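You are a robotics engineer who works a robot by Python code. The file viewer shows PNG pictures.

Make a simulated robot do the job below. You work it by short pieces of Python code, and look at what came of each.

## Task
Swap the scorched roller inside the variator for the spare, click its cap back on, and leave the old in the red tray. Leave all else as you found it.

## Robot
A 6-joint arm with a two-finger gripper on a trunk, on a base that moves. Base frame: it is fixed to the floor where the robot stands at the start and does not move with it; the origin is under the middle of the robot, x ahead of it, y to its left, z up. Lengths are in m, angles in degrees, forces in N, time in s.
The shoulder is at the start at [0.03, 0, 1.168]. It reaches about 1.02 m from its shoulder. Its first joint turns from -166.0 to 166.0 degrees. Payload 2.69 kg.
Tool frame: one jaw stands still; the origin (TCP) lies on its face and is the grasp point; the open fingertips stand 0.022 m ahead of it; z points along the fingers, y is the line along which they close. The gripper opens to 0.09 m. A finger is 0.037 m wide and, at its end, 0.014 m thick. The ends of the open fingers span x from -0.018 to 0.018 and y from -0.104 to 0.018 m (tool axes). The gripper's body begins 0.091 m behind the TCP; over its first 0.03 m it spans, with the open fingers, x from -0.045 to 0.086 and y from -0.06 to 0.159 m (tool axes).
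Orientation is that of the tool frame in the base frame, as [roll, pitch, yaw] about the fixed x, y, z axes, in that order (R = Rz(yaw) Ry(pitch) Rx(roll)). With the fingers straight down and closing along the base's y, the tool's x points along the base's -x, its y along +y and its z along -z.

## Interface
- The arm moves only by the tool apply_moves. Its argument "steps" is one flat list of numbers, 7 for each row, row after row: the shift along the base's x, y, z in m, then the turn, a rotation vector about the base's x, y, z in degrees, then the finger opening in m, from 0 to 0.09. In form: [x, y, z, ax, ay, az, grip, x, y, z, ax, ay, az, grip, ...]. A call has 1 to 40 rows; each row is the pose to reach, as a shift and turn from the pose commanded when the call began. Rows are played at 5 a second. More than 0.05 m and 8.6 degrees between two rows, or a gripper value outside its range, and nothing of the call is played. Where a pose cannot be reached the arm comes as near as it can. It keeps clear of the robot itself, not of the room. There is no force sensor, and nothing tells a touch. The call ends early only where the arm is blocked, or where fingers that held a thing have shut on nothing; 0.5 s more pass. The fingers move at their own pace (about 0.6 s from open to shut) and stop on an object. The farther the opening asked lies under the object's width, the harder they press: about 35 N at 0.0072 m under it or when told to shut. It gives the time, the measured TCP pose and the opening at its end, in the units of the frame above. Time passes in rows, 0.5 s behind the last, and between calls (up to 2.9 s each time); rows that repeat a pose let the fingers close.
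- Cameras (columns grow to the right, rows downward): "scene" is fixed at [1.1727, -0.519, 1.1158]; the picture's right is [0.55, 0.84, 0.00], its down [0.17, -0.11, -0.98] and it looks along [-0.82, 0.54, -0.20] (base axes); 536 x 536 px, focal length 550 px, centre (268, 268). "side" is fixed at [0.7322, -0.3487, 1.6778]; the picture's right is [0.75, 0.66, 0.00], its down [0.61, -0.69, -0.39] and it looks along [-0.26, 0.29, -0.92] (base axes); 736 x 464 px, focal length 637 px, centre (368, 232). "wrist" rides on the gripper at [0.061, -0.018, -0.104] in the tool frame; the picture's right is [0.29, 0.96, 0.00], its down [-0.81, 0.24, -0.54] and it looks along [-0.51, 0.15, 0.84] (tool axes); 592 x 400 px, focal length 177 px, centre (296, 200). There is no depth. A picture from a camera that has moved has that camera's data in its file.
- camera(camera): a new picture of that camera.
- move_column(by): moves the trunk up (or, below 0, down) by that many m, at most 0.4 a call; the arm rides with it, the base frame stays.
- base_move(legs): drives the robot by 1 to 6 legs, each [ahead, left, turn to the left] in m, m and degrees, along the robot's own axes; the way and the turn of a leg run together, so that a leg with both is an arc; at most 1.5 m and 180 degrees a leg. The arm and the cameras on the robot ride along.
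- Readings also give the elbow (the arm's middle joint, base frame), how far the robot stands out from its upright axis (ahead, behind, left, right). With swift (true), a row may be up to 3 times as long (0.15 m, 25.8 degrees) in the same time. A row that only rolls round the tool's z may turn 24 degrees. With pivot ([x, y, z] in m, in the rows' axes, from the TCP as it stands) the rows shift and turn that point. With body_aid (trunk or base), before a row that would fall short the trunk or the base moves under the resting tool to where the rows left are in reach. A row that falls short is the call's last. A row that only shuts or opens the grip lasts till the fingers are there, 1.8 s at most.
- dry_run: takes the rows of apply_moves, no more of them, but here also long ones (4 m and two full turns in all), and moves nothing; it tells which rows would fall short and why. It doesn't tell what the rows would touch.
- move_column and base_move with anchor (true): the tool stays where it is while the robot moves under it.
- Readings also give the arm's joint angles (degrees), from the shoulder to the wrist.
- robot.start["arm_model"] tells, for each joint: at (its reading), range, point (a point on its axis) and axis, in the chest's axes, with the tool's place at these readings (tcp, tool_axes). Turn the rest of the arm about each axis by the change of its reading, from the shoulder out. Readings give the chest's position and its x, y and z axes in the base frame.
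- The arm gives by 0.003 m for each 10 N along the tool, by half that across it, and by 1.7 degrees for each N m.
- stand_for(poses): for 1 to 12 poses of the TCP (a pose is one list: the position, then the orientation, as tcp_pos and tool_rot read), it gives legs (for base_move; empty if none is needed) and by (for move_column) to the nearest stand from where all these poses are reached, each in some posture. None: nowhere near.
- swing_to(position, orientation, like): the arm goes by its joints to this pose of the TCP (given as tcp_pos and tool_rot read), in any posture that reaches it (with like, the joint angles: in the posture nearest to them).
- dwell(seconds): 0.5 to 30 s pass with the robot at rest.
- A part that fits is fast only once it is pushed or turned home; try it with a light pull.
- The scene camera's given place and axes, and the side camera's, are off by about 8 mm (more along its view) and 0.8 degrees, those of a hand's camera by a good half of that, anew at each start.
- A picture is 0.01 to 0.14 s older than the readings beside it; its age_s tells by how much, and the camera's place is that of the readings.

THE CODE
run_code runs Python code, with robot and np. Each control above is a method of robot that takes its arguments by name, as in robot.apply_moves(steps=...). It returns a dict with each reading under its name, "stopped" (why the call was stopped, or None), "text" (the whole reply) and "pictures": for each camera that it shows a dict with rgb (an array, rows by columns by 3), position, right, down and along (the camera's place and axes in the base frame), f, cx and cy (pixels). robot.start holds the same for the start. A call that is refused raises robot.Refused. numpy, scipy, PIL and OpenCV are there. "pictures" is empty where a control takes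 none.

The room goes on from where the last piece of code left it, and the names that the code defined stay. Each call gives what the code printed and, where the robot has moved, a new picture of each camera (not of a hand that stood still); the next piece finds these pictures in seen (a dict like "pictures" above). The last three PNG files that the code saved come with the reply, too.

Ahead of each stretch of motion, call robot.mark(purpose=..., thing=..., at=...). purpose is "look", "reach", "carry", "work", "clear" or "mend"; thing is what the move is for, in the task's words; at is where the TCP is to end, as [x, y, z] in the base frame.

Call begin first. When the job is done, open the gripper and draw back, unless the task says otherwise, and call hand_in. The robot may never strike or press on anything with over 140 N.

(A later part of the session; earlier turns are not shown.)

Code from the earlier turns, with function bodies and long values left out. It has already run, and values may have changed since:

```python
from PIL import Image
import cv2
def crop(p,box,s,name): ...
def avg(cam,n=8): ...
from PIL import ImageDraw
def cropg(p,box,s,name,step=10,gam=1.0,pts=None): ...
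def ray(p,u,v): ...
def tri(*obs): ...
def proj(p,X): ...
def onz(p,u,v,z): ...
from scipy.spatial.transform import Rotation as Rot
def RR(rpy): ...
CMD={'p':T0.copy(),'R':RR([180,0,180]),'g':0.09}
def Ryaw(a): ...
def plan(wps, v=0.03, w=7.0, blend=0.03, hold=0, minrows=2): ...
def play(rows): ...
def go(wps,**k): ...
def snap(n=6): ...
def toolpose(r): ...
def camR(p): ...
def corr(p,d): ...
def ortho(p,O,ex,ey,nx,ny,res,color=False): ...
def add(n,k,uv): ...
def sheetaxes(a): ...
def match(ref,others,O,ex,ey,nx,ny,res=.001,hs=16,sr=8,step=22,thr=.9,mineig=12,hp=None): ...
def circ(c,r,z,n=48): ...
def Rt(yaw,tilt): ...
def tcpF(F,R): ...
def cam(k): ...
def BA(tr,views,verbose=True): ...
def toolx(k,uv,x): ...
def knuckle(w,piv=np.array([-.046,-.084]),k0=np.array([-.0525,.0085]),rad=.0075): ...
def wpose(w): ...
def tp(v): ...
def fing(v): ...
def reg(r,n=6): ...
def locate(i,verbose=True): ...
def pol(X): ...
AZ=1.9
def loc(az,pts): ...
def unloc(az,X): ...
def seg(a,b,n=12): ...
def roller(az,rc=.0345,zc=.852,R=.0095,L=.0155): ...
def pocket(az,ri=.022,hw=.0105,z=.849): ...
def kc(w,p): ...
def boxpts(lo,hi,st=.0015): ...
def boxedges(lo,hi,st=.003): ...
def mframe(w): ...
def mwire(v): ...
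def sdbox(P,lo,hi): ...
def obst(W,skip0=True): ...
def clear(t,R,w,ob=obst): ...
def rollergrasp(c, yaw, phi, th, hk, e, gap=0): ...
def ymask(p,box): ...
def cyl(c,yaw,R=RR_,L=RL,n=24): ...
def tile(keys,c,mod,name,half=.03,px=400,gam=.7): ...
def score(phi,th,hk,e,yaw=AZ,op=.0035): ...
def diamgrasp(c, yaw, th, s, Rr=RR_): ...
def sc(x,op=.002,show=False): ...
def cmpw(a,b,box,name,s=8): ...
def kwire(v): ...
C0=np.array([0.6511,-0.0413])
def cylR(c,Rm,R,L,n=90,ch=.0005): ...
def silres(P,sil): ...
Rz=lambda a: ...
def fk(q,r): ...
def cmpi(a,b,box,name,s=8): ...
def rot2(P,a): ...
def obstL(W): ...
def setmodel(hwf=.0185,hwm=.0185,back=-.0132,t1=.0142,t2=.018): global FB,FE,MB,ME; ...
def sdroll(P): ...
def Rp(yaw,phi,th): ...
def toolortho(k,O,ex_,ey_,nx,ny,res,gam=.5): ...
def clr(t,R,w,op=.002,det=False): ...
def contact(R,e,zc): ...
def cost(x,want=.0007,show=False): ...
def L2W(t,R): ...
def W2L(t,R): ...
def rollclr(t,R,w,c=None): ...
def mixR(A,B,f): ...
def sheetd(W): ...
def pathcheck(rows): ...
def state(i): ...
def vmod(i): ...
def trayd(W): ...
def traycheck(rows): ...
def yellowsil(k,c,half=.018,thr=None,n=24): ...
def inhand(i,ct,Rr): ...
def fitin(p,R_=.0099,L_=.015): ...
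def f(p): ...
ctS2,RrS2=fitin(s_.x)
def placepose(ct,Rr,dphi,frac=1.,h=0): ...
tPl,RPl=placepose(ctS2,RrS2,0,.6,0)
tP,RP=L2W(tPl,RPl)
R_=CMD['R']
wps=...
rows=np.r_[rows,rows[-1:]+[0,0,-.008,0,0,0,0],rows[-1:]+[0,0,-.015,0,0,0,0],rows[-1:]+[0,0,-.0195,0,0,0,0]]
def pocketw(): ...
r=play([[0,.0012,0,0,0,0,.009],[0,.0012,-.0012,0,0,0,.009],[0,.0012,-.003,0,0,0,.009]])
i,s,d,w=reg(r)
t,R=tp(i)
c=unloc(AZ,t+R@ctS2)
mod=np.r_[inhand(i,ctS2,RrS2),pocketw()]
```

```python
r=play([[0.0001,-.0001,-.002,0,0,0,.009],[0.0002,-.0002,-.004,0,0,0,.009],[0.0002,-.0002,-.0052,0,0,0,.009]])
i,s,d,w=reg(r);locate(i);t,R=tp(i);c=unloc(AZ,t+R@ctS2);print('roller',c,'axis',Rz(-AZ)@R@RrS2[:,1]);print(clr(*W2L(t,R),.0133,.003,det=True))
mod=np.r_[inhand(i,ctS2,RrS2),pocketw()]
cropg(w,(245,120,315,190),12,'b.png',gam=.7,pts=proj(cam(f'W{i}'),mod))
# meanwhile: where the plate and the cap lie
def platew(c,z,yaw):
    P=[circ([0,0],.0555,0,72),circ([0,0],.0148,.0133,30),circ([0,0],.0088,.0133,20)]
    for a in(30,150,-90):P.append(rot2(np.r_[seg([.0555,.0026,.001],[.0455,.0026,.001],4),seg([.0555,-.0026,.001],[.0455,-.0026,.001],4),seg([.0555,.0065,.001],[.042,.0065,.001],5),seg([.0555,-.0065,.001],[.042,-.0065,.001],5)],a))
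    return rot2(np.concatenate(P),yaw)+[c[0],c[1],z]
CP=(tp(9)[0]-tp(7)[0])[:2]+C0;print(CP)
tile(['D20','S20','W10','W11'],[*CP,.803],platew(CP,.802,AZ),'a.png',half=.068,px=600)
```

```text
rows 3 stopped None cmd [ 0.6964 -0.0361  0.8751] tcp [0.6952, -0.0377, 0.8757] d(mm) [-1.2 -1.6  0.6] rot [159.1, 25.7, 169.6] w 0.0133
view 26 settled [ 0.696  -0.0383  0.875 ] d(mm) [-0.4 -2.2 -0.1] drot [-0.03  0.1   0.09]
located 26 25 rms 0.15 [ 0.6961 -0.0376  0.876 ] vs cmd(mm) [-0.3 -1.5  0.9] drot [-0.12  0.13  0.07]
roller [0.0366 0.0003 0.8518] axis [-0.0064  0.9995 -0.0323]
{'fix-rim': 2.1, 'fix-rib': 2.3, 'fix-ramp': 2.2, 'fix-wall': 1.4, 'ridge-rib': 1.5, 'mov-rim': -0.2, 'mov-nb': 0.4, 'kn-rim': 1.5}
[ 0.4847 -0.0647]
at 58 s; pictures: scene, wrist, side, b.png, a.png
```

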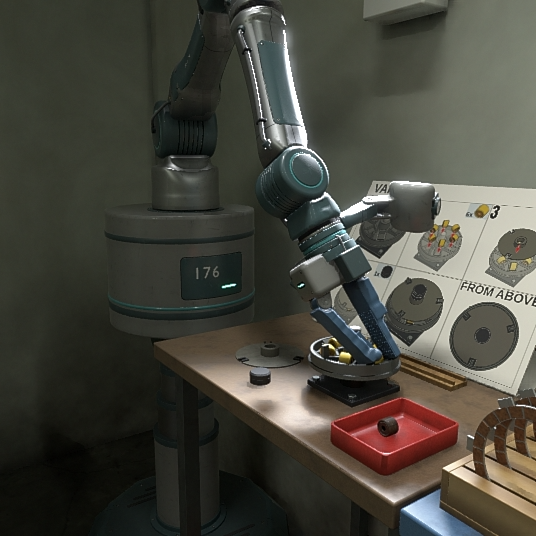

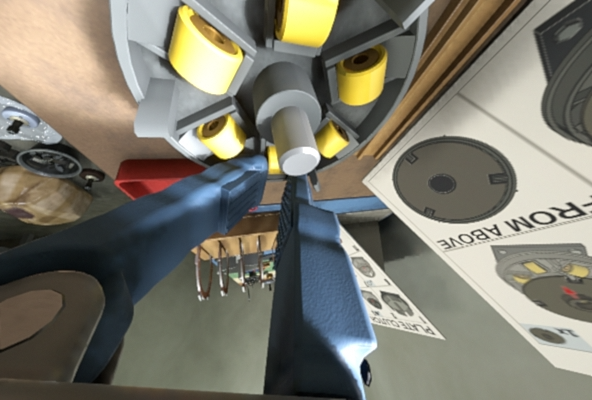

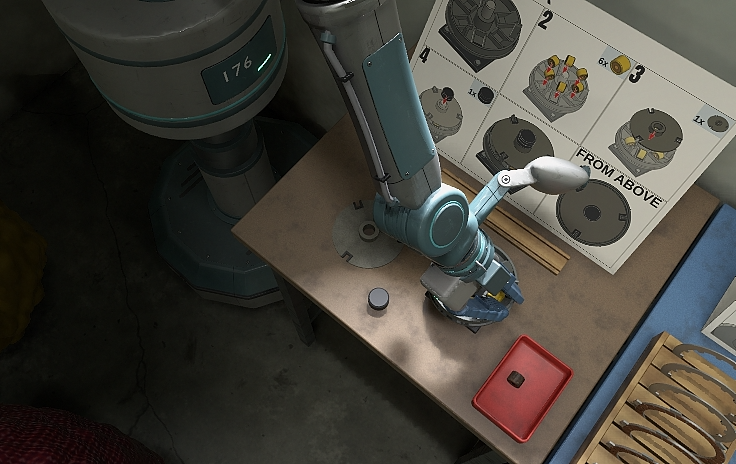

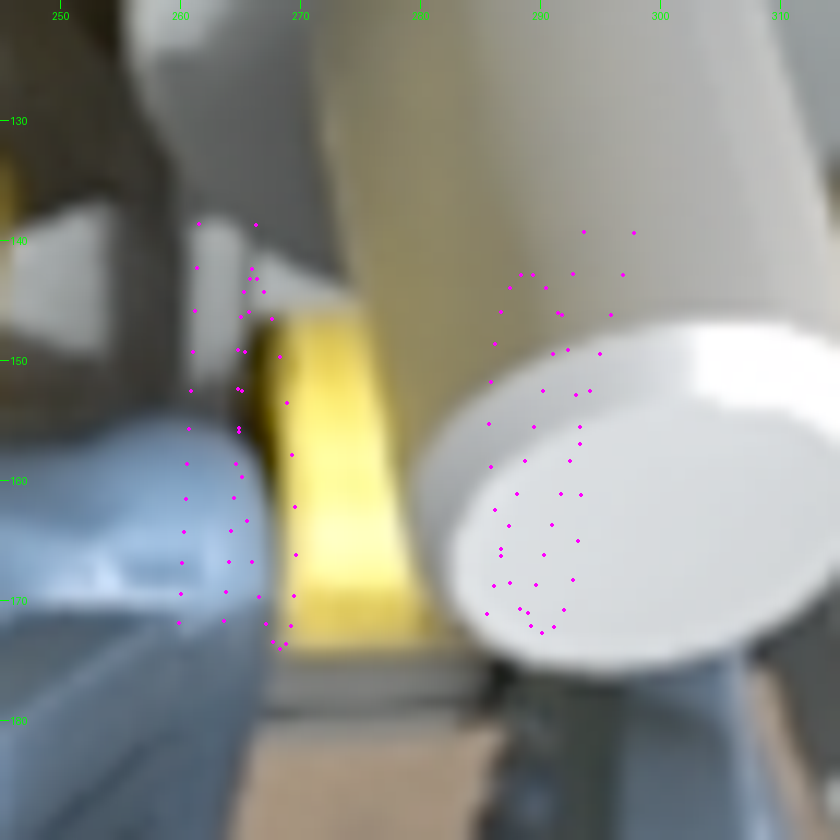

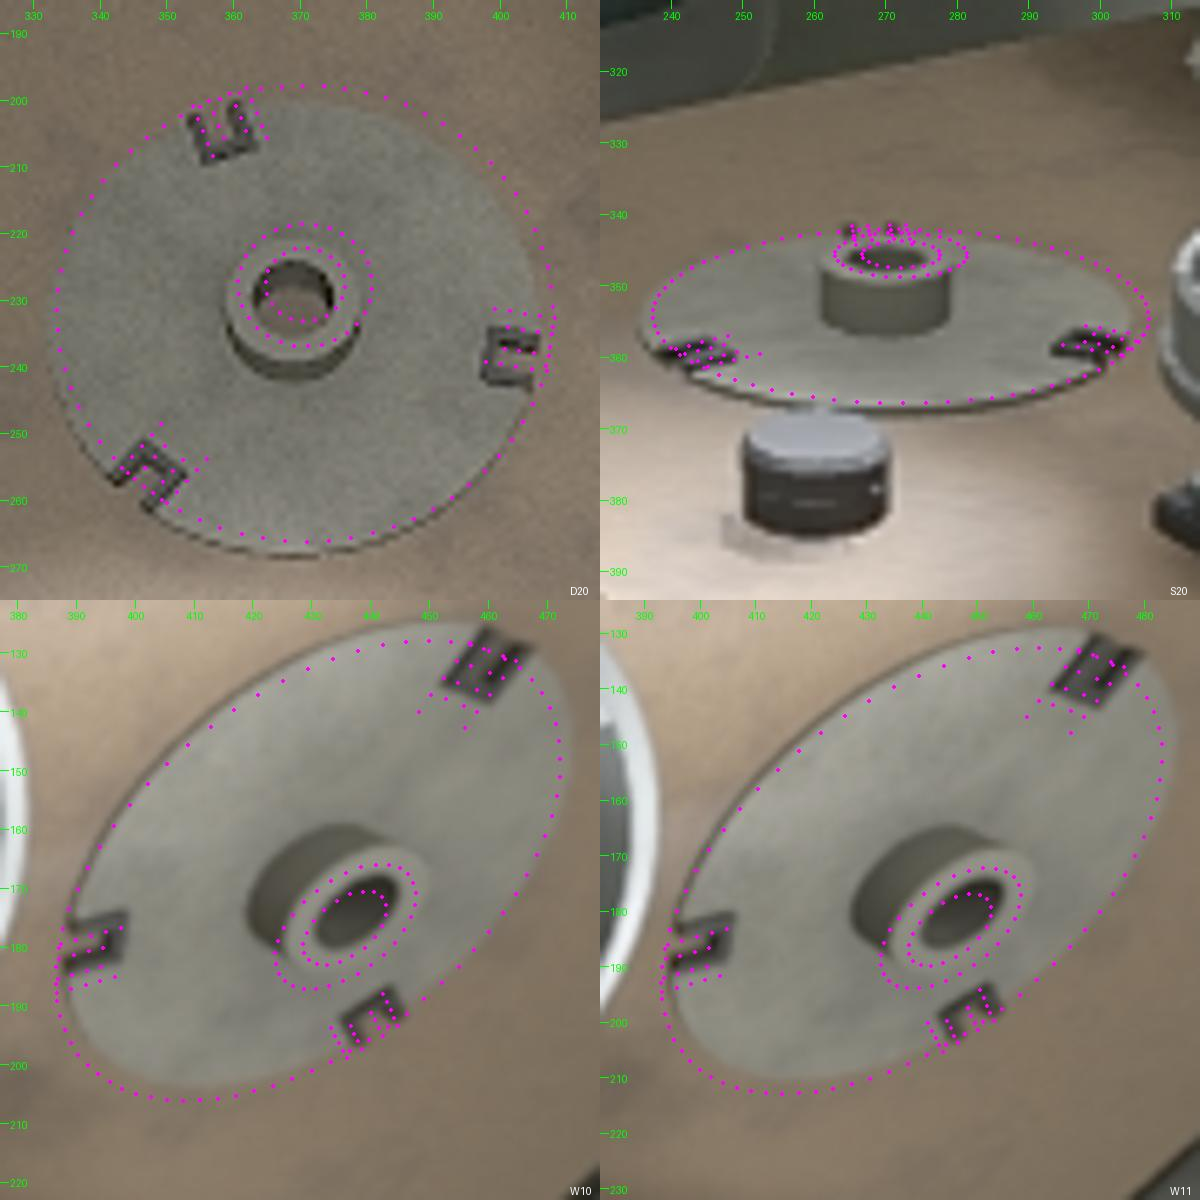

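```python
def top(k,c,z,half=.065,res=.0002,gam=.8,yaw=0):
    n=int(2*half/res);ex_=Rz(yaw)[:,0];ey_=-Rz(yaw)[:,1]
    a=ortho(cam(k),np.array([c[0],c[1],z])-half*ex_-half*ey_,ex_,ey_,n,n,res,True);return (255*(a/255.)**gam).astype(np.uint8)
def mark_(a,P,c,half=.065,res=.0002):
    im=Image.fromarray(a);d=ImageDraw.Draw(im)
    for q in P:
        x=(q[0]-c[0]+half)/res;y=(-(q[1]-c[1])+half)/res;d.ellipse([x-1,y-1,x+1,y+1],fill=(255,0,255))
    return np.array(im)
def sliders(k,c,z,yaw=AZ,angs=(30,150,-90)):
    out=[]
    for a in angs:
        q=np.array(c)+.05*np.array([np.cos(np.radians(a+yaw)),np.sin(np.radians(a+yaw))])
        g=cv2.cvtColor(top(k,q,z,.012,.0001,1,a+yaw),cv2.COLOR_RGB2GRAY).astype(float)
        pr=g[:,95:150].mean(1);pr=np.median(np.r_[pr[:25],pr[-25:]])-pr;pr=np.clip(pr,0,np.percentile(pr,65))
        out.append(-((pr*np.arange(240)).sum()/pr.sum()-120)*.1)
    return np.array(out)
CP=np.array([0.4845,-0.068])
for k in('D20','D19','W10','W11','W12'):
    o=sliders(k,CP,.803);A=np.array([[-np.sin(np.radians(a+AZ)),np.cos(np.radians(a+AZ)),50*np.pi/180] for a in(30,150,-90)]);print(k,o.round(2),'dx,dy mm, yaw',np.linalg.solve(A,o).round(2))
Image.fromarray(np.vstack([np.hstack([mark_(top(k,CP,.803),platew(CP,.802,AZ),CP) for k in('D20','W11')]),np.hstack([mark_(top(k,C0,.8655),platew(C0,.802,AZ),C0) for k in('D0','W4')])])).save('a.png')
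print(tri((cam('D20'),369,229.5),(cam('S20'),270,346),(cam('W10'),437.5,174),(cam('W11'),447.5,180))[0], tri((cam('D20'),378.3,297),(cam('S20'),260.3,371.3))[0])
```

```text
D20 [-1.75 -0.19 -1.01] dx,dy mm, yaw [ 0.01 -0.9  -1.13]
D19 [-1.74 -0.09 -0.96] dx,dy mm, yaw [-0.   -0.95 -1.07]
W10 [-1.76 -0.27 -0.81] dx,dy mm, yaw [ 0.17 -0.85 -1.08]
W11 [-1.78 -0.23 -0.95] dx,dy mm, yaw [ 0.07 -0.89 -1.13]
W12 [-1.66  0.41 -1.81] dx,dy mm, yaw [-0.76 -1.22 -1.17]
[ 0.4849 -0.0689  0.8152] [ 0.5629 -0.1369  0.8141]
at 58 s; pictures: a.png
```

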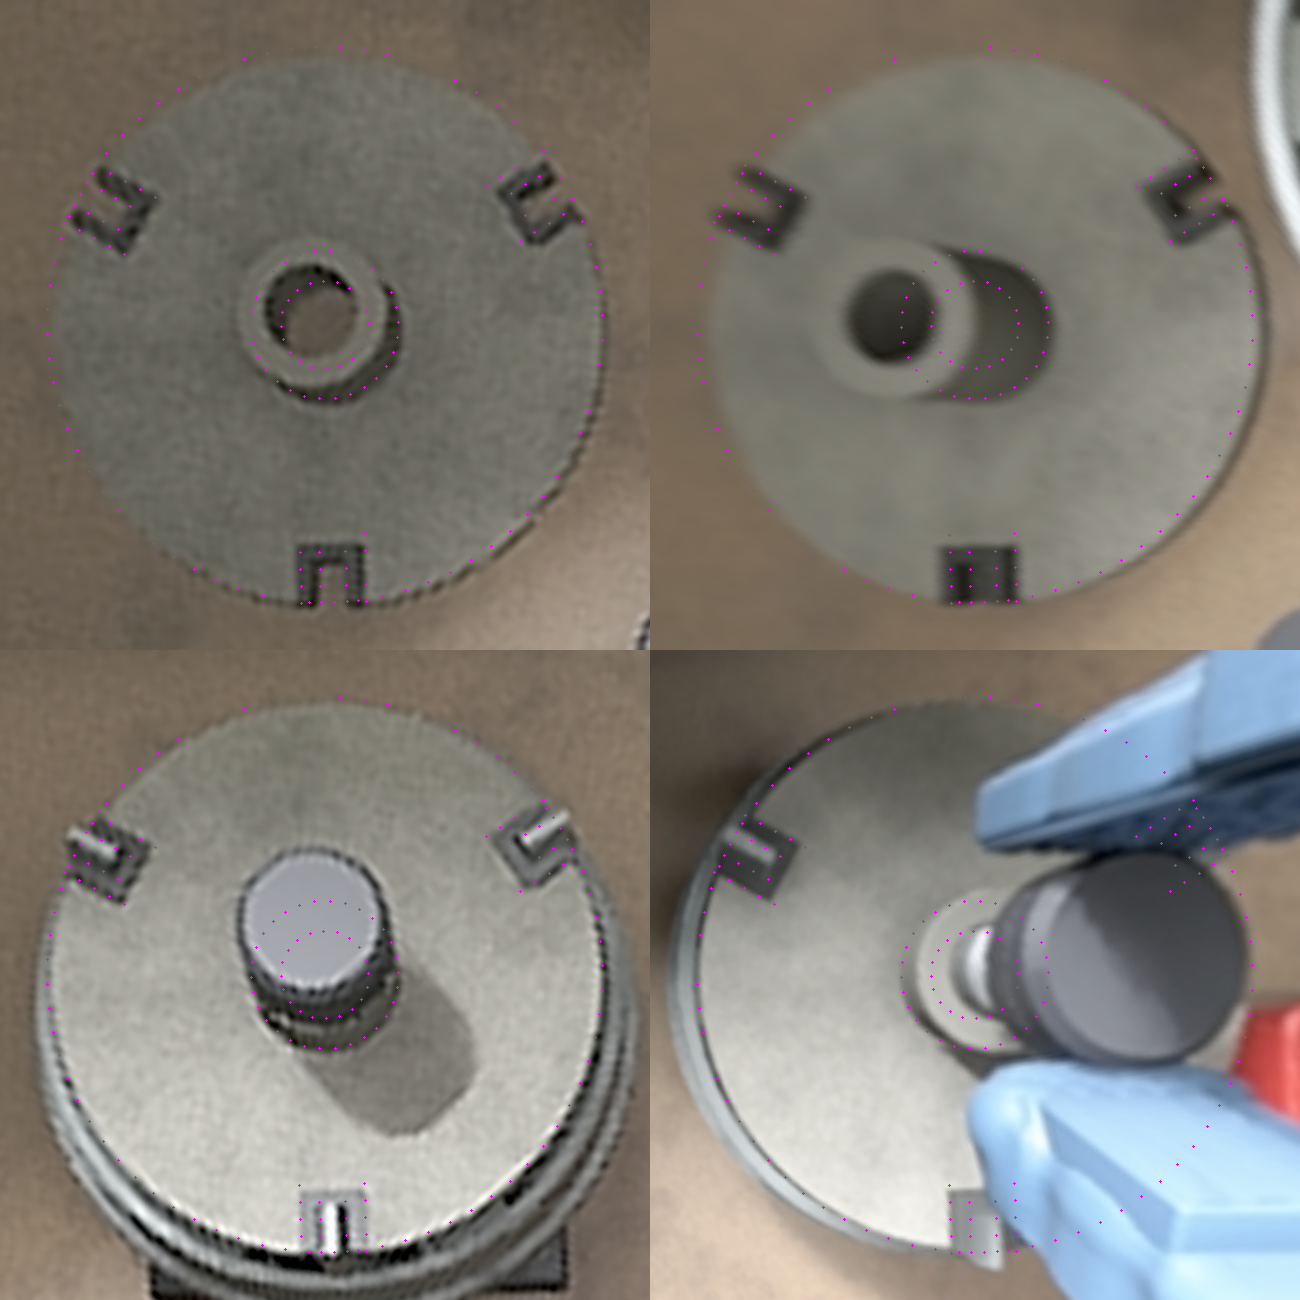

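```python
CP=np.array([0.4847,-0.0689]);RH=Rt(-1.1,8);tH=np.array([*CP,0.8272])+Rz(-1.1)@[0.0002,.0133,0]
robot.mark(purpose='clear',thing='spare roller',at=(CMD['p']+[0,0,.025]).round(4).tolist())
r=play([[0,0,0,0,0,0,.017],[0,.0002,.0008,0,0,0,.017],[0,.0003,.004,0,0,0,.017],[0,0,.012,0,0,0,.017],[0,-.001,.025,0,0,0,.017]])
R_=CMD['R']
wps=[(CMD['p']+[-.002,0,.045],mixR(R_,RH,.2),.02),(tH+[0.002,.003,.117],mixR(R_,RH,.95),.037),(tH+[0,.0035,.04],RH,.037),(tH+[0,.0035,.005],RH,.037)]
rows=plan(wps,v=.028,w=6,blend=.04);pathcheck(rows)
robot.mark(purpose='reach',thing='variator plate',at=tH.round(4).tolist())
r=play(rows)
i,s,d,w=reg(r);locate(i);t,R=tp(i);print('to go',tH-t)
cropg(s,(300,315,410,390),9,'a.png',gam=.6)
cropg(d,(420,230,530,335),8,'b.png',gam=.8)
cropg(w,(165,75,350,245),6,'c.png',gam=.55,pts=proj(cam(f'W{i}'),platew(CP,.8018,AZ-1.1)))
```

```text
rows 5 stopped None cmd [ 0.6964 -0.0371  0.9001] tcp [0.6952, -0.0372, 0.8996] d(mm) [-1.2 -0.1 -0.5] rot [159.3, 25.6, 169.4] w 0.0171
fingers/body/sheet/table mm
[[ 15  30  34  34  40  48  60  69  85  98  96  91  89  89  89]
 [ 82 100 126 139 148 154 158 164 173 169 150 128 107  95  89]
 [124 132 139 139 139 138 137 136 135 129 116 102  89  80  75]
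 [ 81  99 116 118 118 118 119 119 119 110  87  61  35  18   9]]
every row is in reach
rows 15 stopped None cmd [ 0.4852 -0.0521  0.8322] tcp [0.4843, -0.0513, 0.8319] d(mm) [-0.9  0.8 -0.3] rot [171.8, -0.1, 179.1] w 0.0368
view 27 settled [ 0.4847 -0.052   0.8326] d(mm) [-0.5  0.1  0.4] drot [0.08 0.09 0.2 ]
located 27 24 rms 0.22 [ 0.4838 -0.0517  0.8324] vs cmd(mm) [-1.3  0.4  0.2] drot [0.1  0.01 0.13]
to go [ 0.0013 -0.0039 -0.0052]
at 63 s; pictures: scene, wrist, side, a.png, b.png, c.png
```

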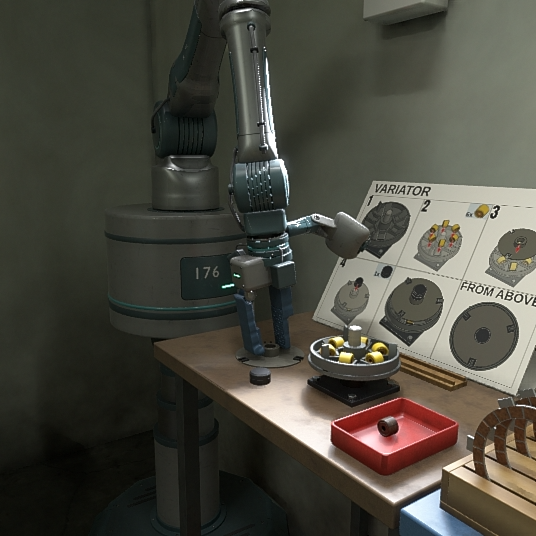

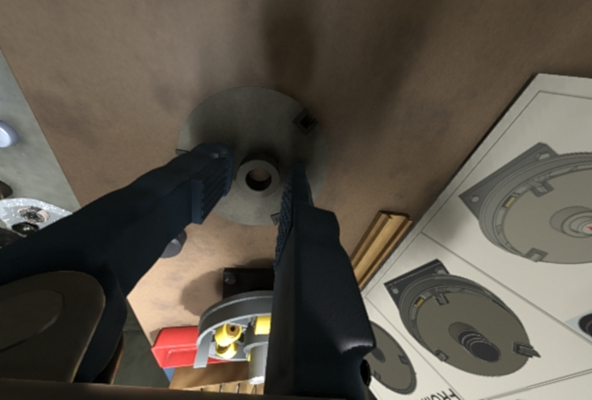

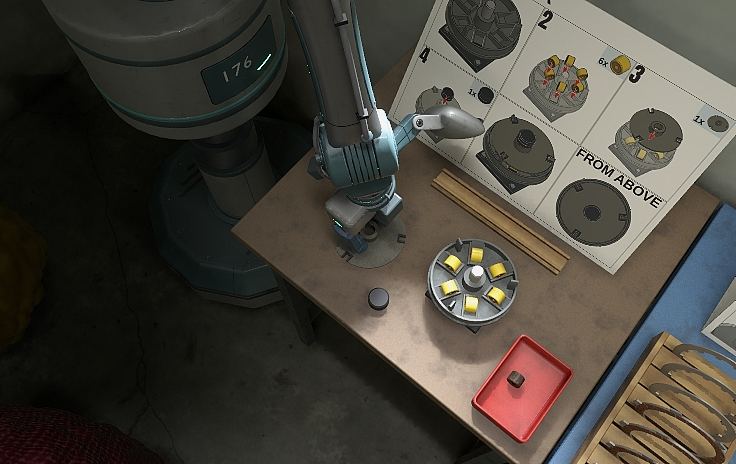

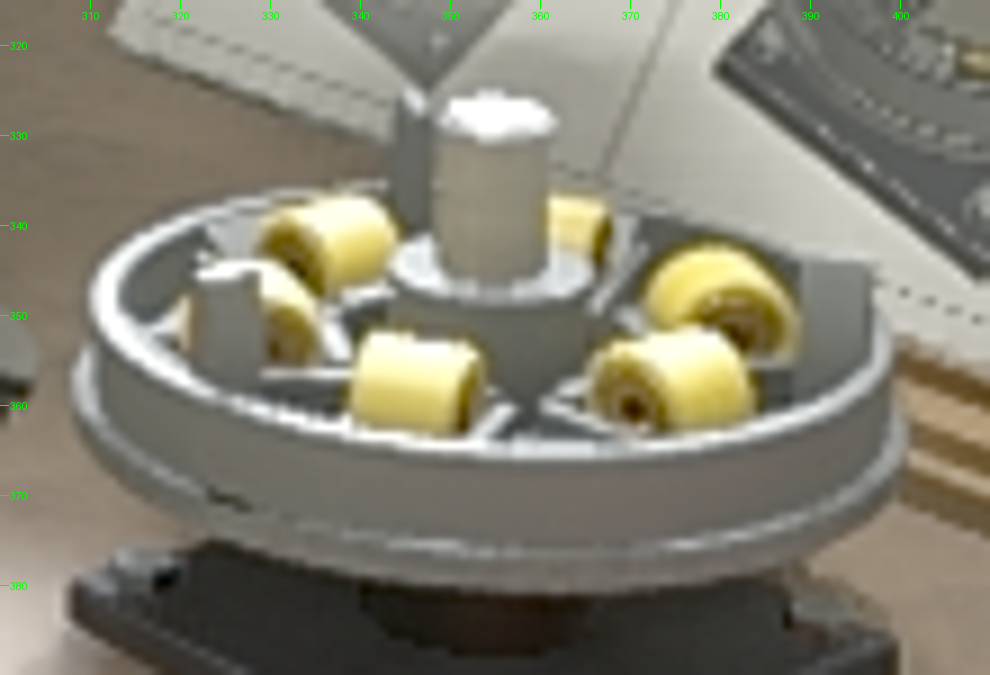

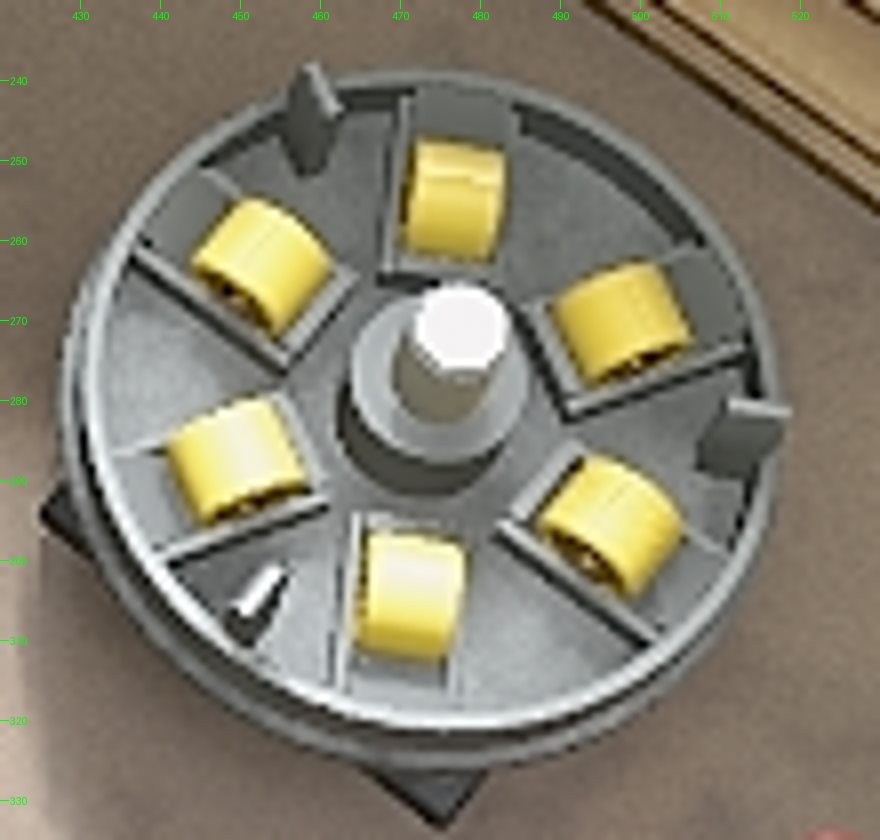

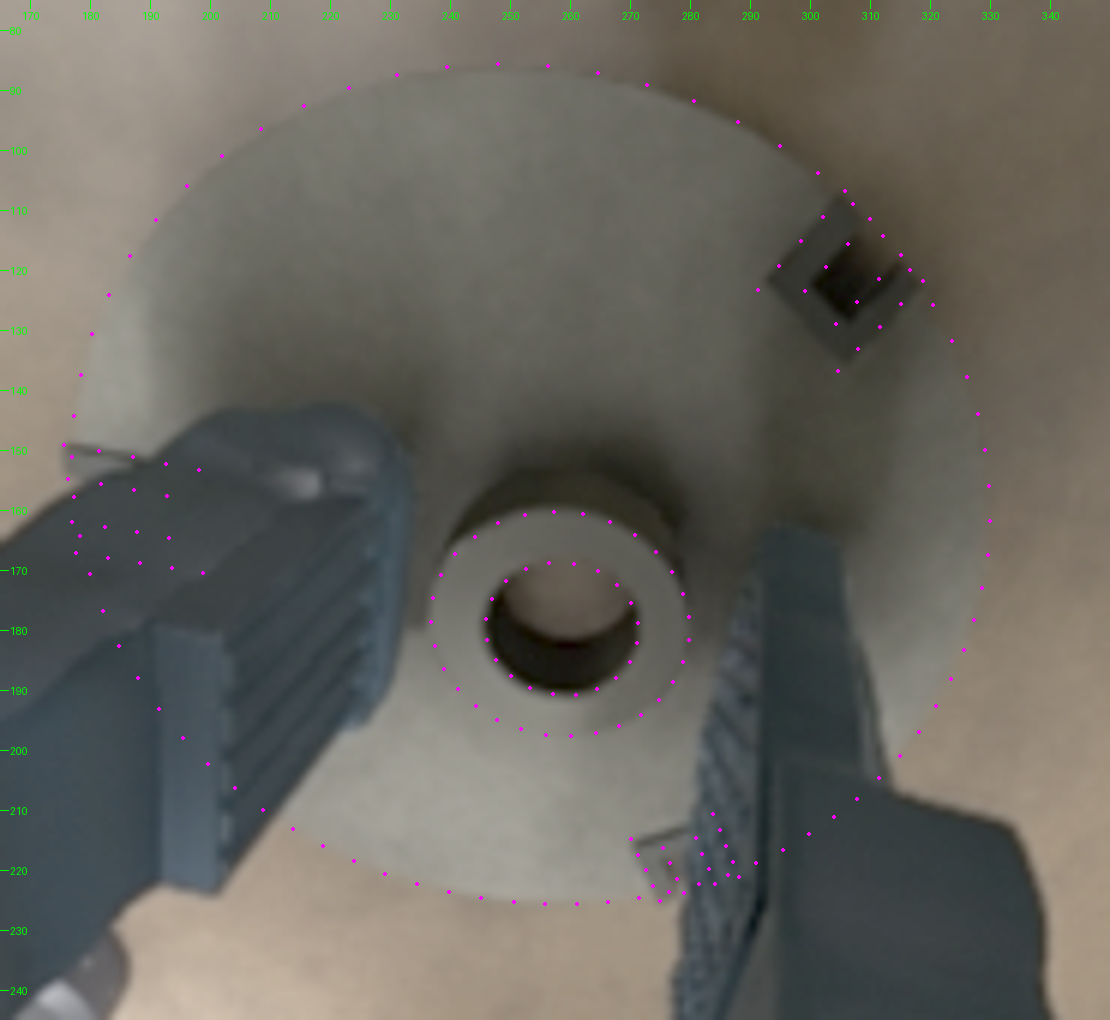

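```python
dd=tH-t+[-.0003,.0003,0]
r=play([[*(dd*.6),0,0,0,.037],[*dd,0,0,0,.033],[*dd,0,0,0,.029],[*dd,0,0,0,.025],[*dd,0,0,0,.018]])
i,s,d,w=reg(r);locate(i);t,R=tp(i);print('to go',tH-t);iPG=i
cropg(w,(165,75,350,245),6,'c.png',gam=.55,pts=proj(cam(f'W{i}'),platew(CP,.8018,AZ-1.1)))
cmpw(9,i,(170,80,350,240),'b.png',6)
```

```text
rows 5 stopped None cmd [ 0.4862 -0.0557  0.827 ] tcp [0.4857, -0.0547, 0.8263] d(mm) [-0.5  1.  -0.7] rot [171.9, 0.1, 179.0] w 0.029
view 28 settled [ 0.4851 -0.0539  0.8267] d(mm) [-1.1  1.8 -0.3] drot [ 0.1  -0.12  0.19]
located 28 23 rms 0.29 [ 0.4845 -0.0551  0.8267] vs cmd(mm) [-1.7  0.6 -0.3] drot [ 0.14 -0.16  0.13]
to go [ 0.0006 -0.0005  0.0005]
at 65 s; pictures: scene, wrist, side, c.png, b.png
```

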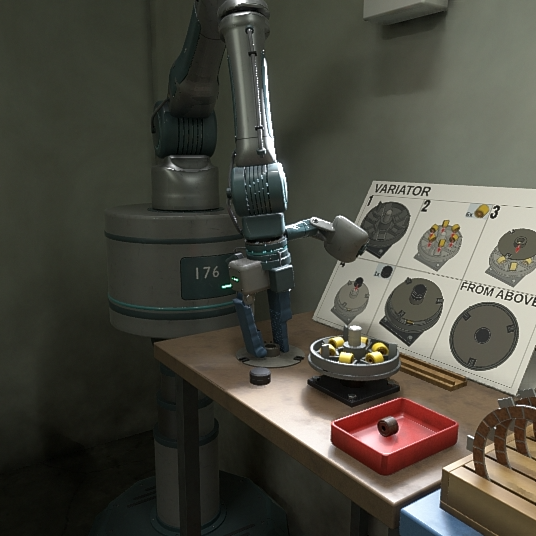

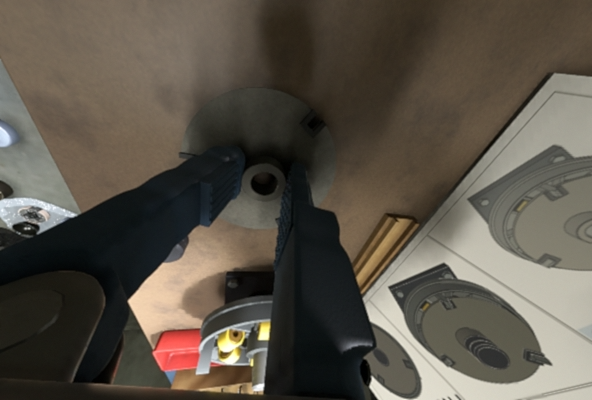

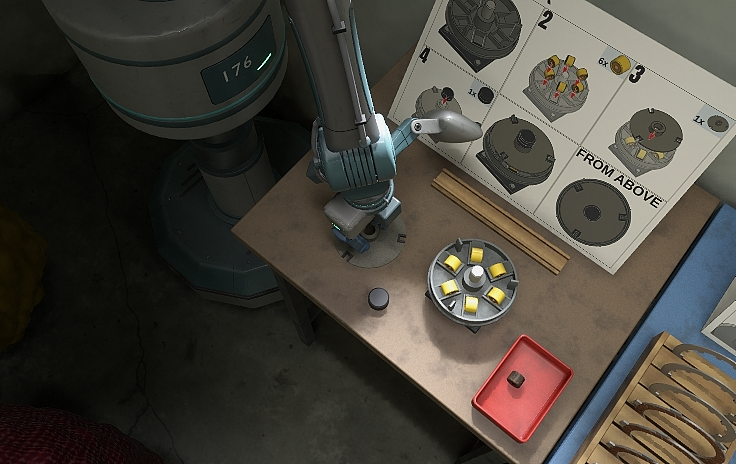

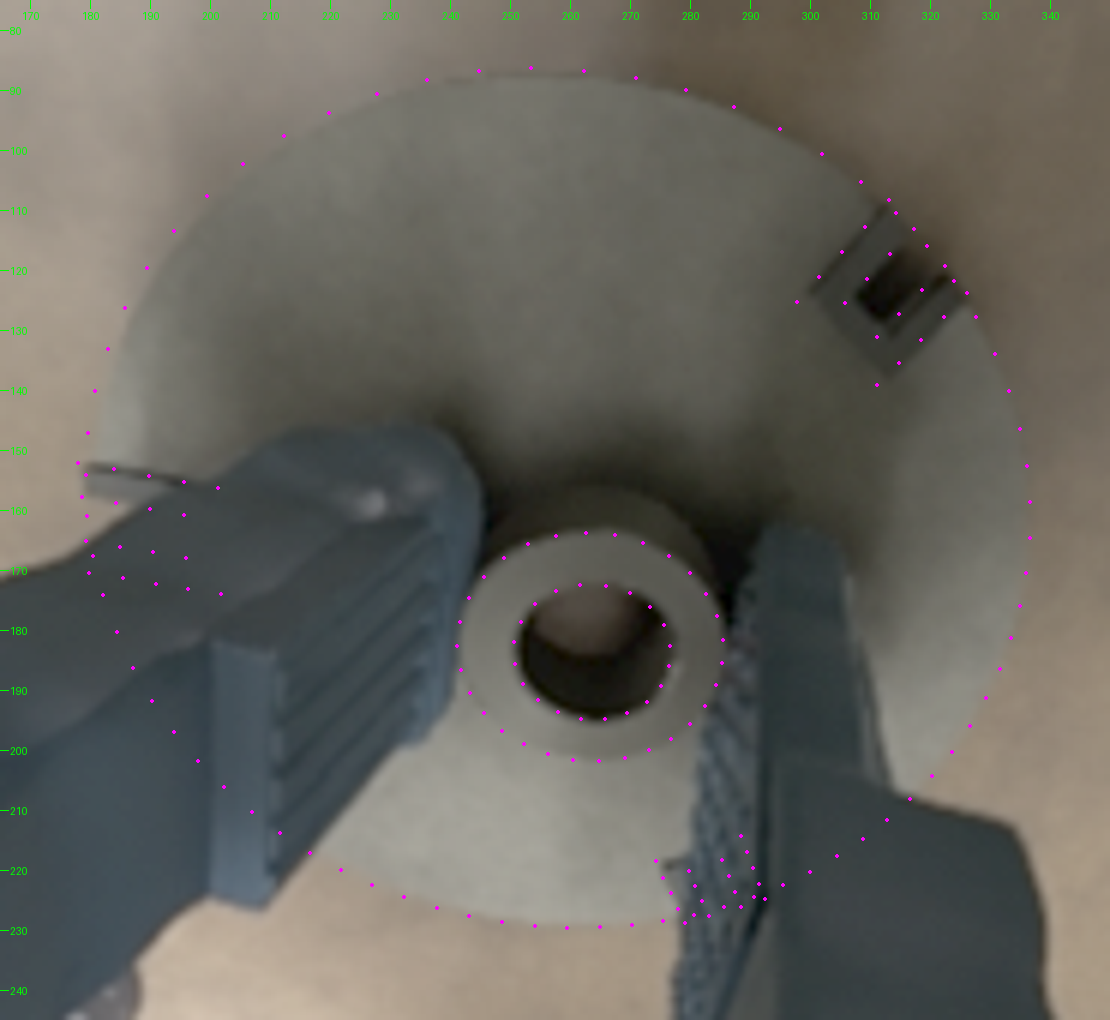

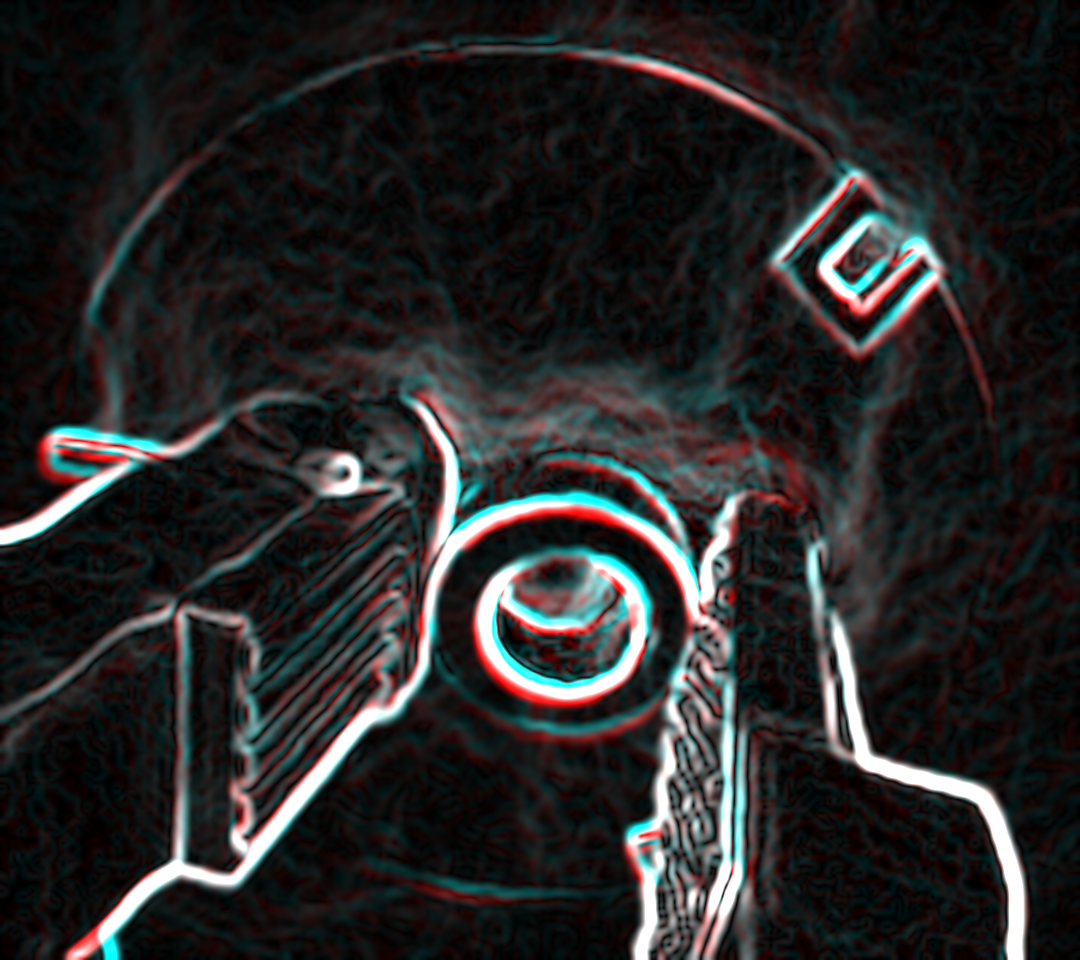

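```python
t,R=tp(iPG);ctP=R.T@(np.array([CP[0],CP[1]+.0002,.8016])-t);RrP=R.T@Rz(AZ-1.1)
RHv=Rt(0,8);tHv=np.array([*C0,.864])-RHv@ctP;print(tHv,tp(7)[0])
robot.mark(purpose='carry',thing='variator plate',at=tHv.round(4).tolist())
wps=[(CMD['p']+[0,0,.12],None,None),(tHv+[.0005,.0005,.058],RHv,None),(tHv+[.0005,.0005,.036],RHv,None)]
rows=plan(wps,v=.026,blend=.035);rows=np.r_[rows,rows[-1:]+[0,0,-.005,0,0,0,0],rows[-1:]+[0,0,-.008,0,0,0,0]]
pl=np.r_[circ([0,0],.056,-.0025,60),circ([0,0],.04,-.0025,60),circ([0,0],.02,-.0025,30),circ([0,0],.009,-.0025,20)]
print([round(min(v.min() for v in obstL(unloc(AZ,CMD['p']+q[:3]+CMD['R']@ctP+pl)).values())*1e3) for q in rows])
r=play(rows)
i,s,d,w=reg(r);locate(i);t,R=tp(i)
def platestate(i):
    t,R=tp(i);c=t+R@ctP;e=Rot.from_matrix(R@RrP).as_euler('xyz',degrees=True);print('plate centre off (mm)',((c-[*C0,.864])*1e3).round(1),'rot',(e-[0,0,AZ]).round(2));return c,e
c,e=platestate(i)
mod=np.r_[platew(c,c[2],e[2]),circ(C0,.008,.886,24)]
cropg(s,(300,285,410,385),10,'a.png',gam=.7,pts=proj(s,mod))
cropg(w,(225,145,305,220),12,'b.png',gam=.6,pts=proj(cam(f'W{i}'),mod))
cmpw(8,i,(170,80,350,240),'c.png',6)
```

```text
[ 0.6508 -0.0277  0.8891] [ 0.6516 -0.0276  0.8882]
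[50, 50, 50, 55, 65, 71, 59, 50, 37, 33, 33, 31, 20, 12, 7, 4]
rows 16 stopped None cmd [ 0.6513 -0.0272  0.9171] tcp [0.6505, -0.0267, 0.9169] d(mm) [-0.8  0.5 -0.2] rot [172.0, 0.0, -179.9] w 0.029
view 29 settled [ 0.6507 -0.0273  0.9172] d(mm) [-0.6 -0.2  0.1] drot [-0.04 -0.07  0.  ]
located 29 67 rms 0.16 [ 0.6504 -0.027   0.9177] vs cmd(mm) [-0.9  0.2  0.6] drot [-0.16 -0.03 -0.04]
plate centre off (mm) [-0.4  0.6 28.7] rot [-0.3   0.14 -0.16]
at 68 s; pictures: scene, wrist, side, a.png, b.png, c.png
```

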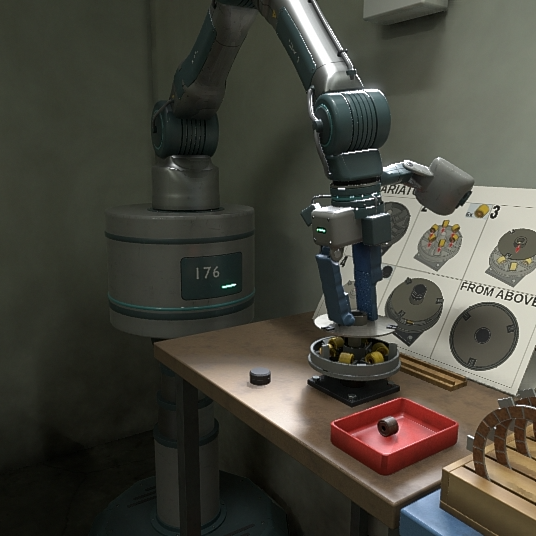

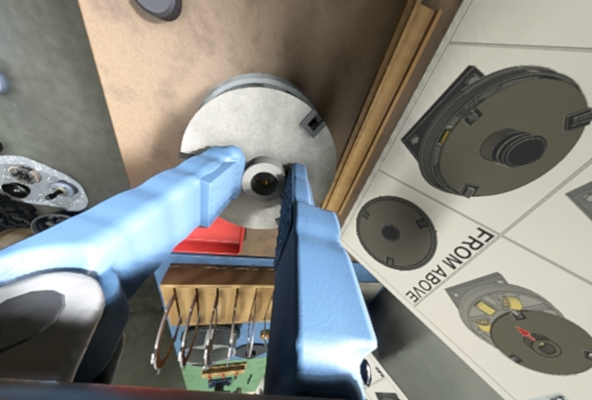

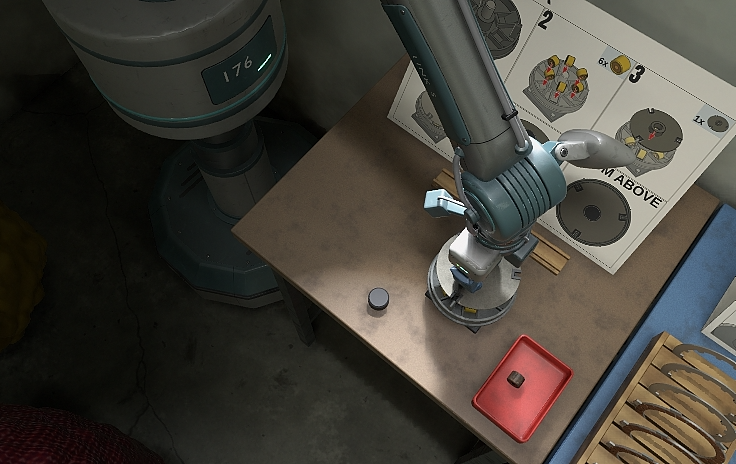

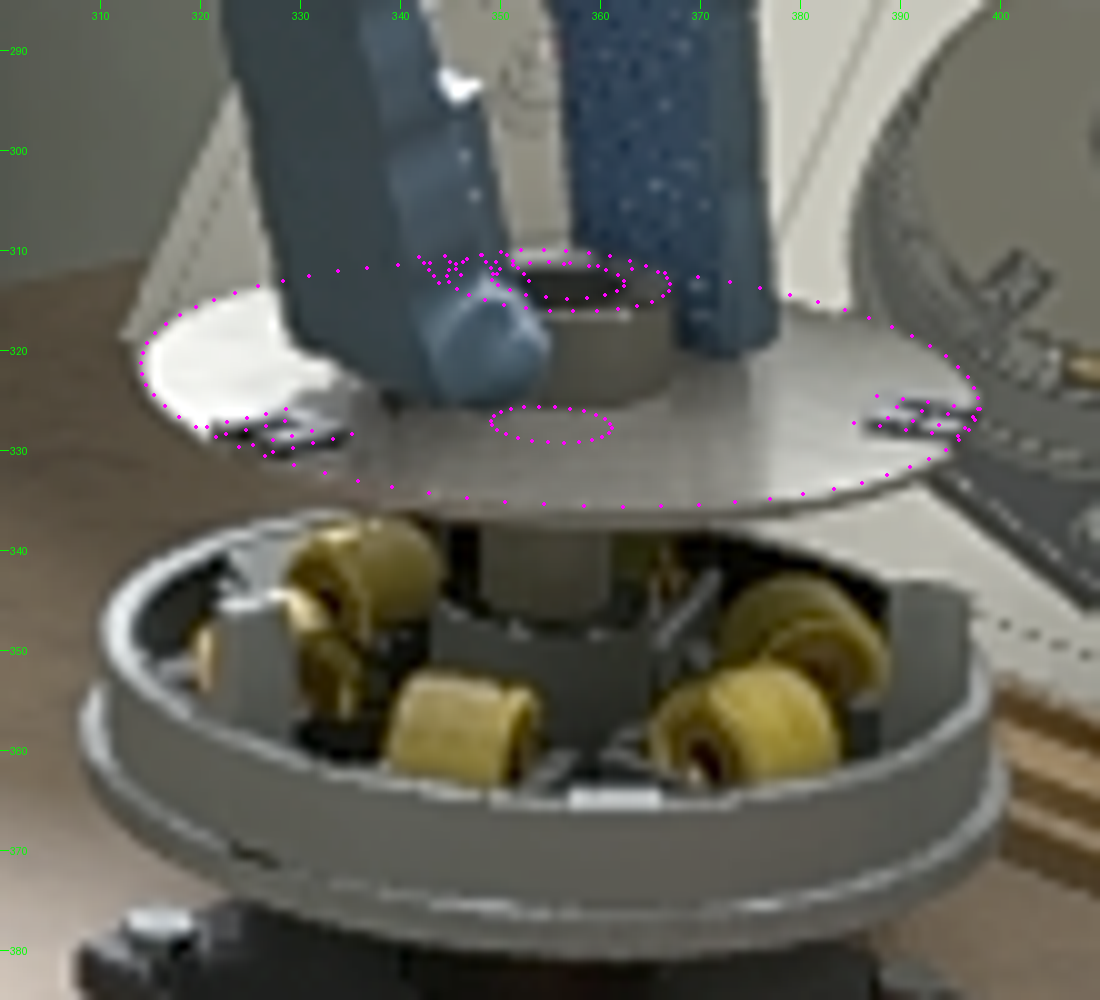

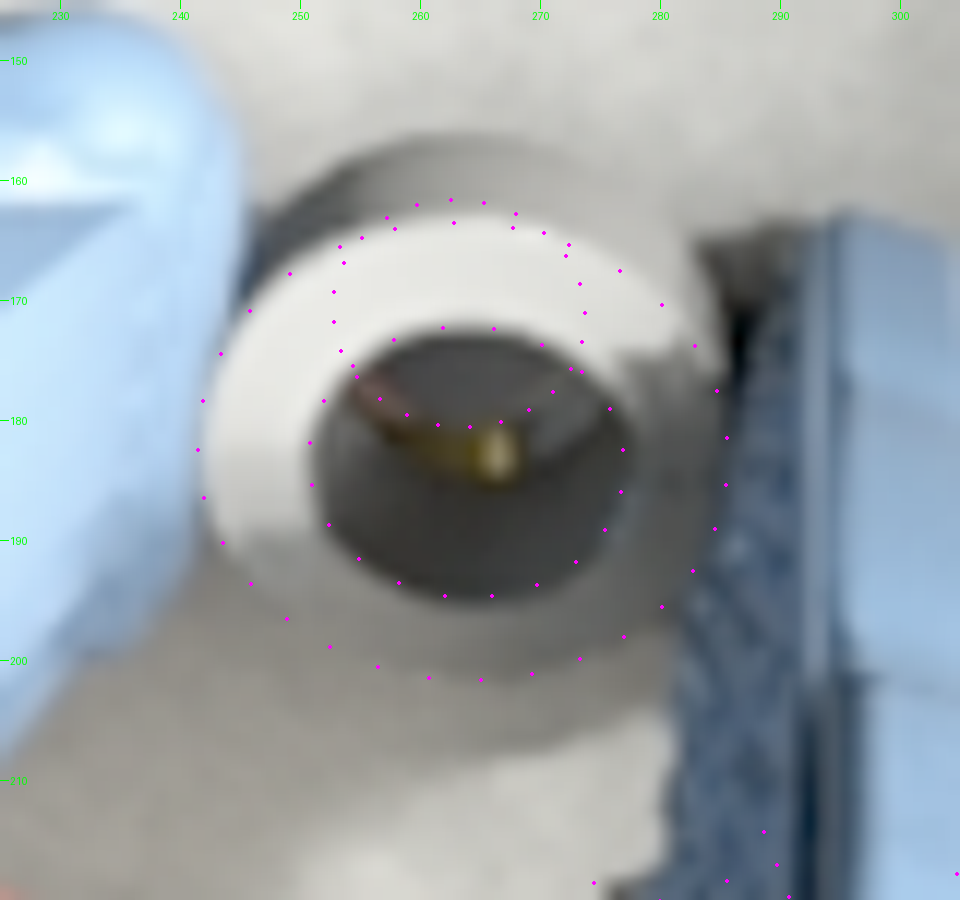

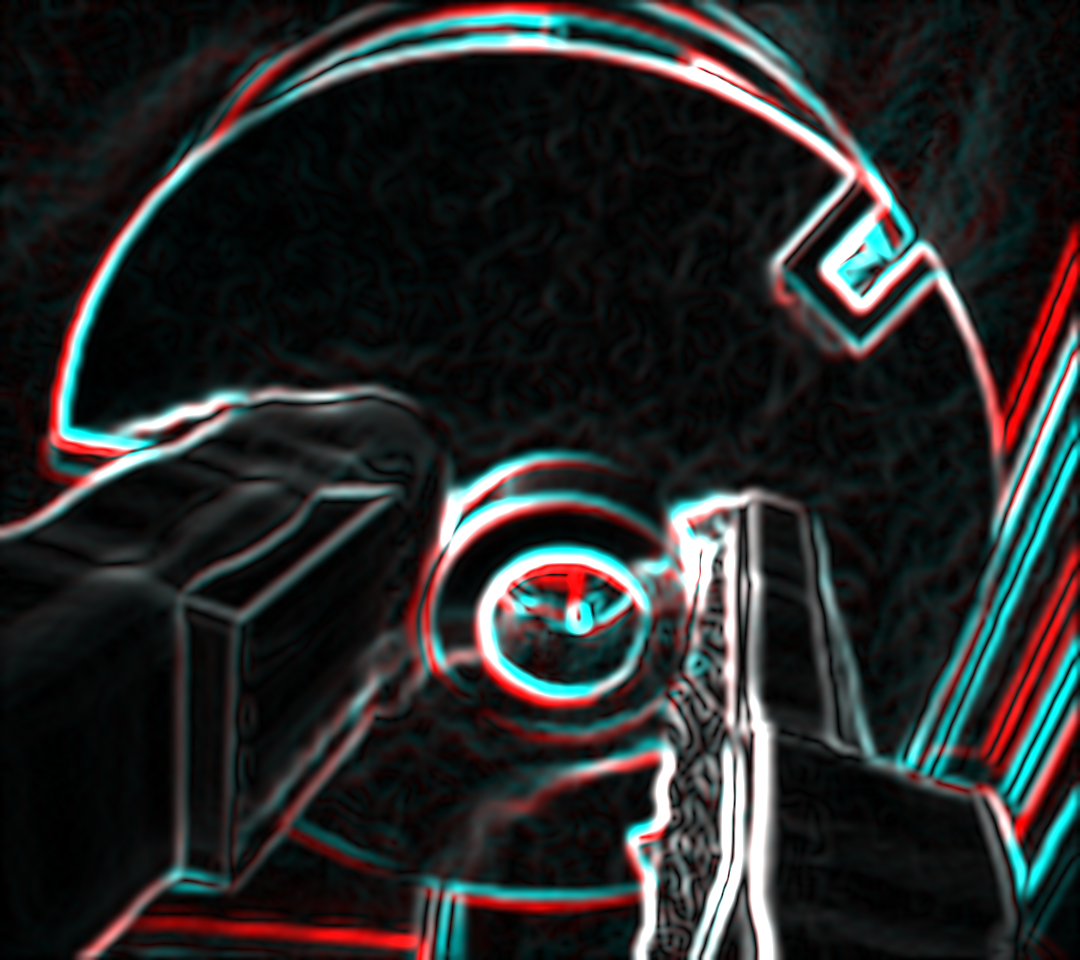

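```python
ok=True
for rows_ in([[.0003,-.0006,z] for z in(-.002,-.0045,-.007,-.0095)],[[0,0,z] for z in(-.004,-.008,-.0105,-.013)]):
    r=play([[*q,0,0,0,.018] for q in rows_]);i,s,d,w=reg(r,3);t=locate(i);c,e=platestate(i)
    if t[2]-CMD['p'][2]>.0018: ok=False;break
if ok:
    dz=c[2]-.864+.0005
    r=play([[0,0,-dz*a,0,0,0,.018] for a in(.45,.8,1)]);i,s,d,w=reg(r);t=locate(i);c,e=platestate(i)
cropg(s,(300,295,410,385),10,'a.png',gam=.7)
cropg(w,(165,65,350,245),6,'b.png',gam=.8)
cmpi('S7',f'S{i}',(300,310,410,390),'c.png',9)
```

```text
rows 4 stopped None cmd [ 0.6516 -0.0278  0.9076] tcp [0.6503, -0.0278, 0.9075] d(mm) [-1.3 -0.  -0.1] rot [172.0, 0.0, -179.9] w 0.029
view 30 settled [ 0.6501 -0.0274  0.9077] d(mm) [-1.4  0.4  0.1] drot [-0.06 -0.06  0.09]
located 30 58 rms 0.18 [ 0.6502 -0.0274  0.9081] vs cmd(mm) [-1.4  0.4  0.4] drot [-0.26 -0.01 -0.05]
plate centre off (mm) [-0.6  0.2 19. ] rot [-0.4   0.16 -0.18]
rows 4 stopped None cmd [ 0.6516 -0.0278  0.8946] tcp [0.6513, -0.0285, 0.8948] d(mm) [-0.3 -0.7  0.2] rot [172.1, 0.0, -179.9] w 0.029
view 31 settled [ 0.6509 -0.0286  0.8948] d(mm) [-0.6 -0.8  0.2] drot [-0.03 -0.01 -0.06]
located 31 45 rms 0.16 [ 0.6512 -0.0273  0.8951] vs cmd(mm) [-0.4  0.4  0.5] drot [-0.2  -0.04 -0.07]
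plate centre off (mm) [0.4 0.2 6.1] rot [-0.35  0.13 -0.19]
rows 3 stopped None cmd [ 0.6516 -0.0278  0.888 ] tcp [0.6504, -0.029, 0.889] d(mm) [-1.2 -1.2  1. ] rot [172.0, 0.0, -179.9] w 0.029
view 32 settled [ 0.6515 -0.0271  0.8892] d(mm) [-0.1  0.7  1.2] drot [-0.05 -0.02  0.04]
located 32 41 rms 0.24 [ 0.6512 -0.0275  0.8899] vs cmd(mm) [-0.4  0.2  1.9] drot [-0.16  0.03  0.06]
plate centre off (mm) [0.4 0.1 0.8] rot [-0.3   0.2  -0.07]
at 71 s; pictures: scene, wrist, side, a.png, b.png, c.png
```

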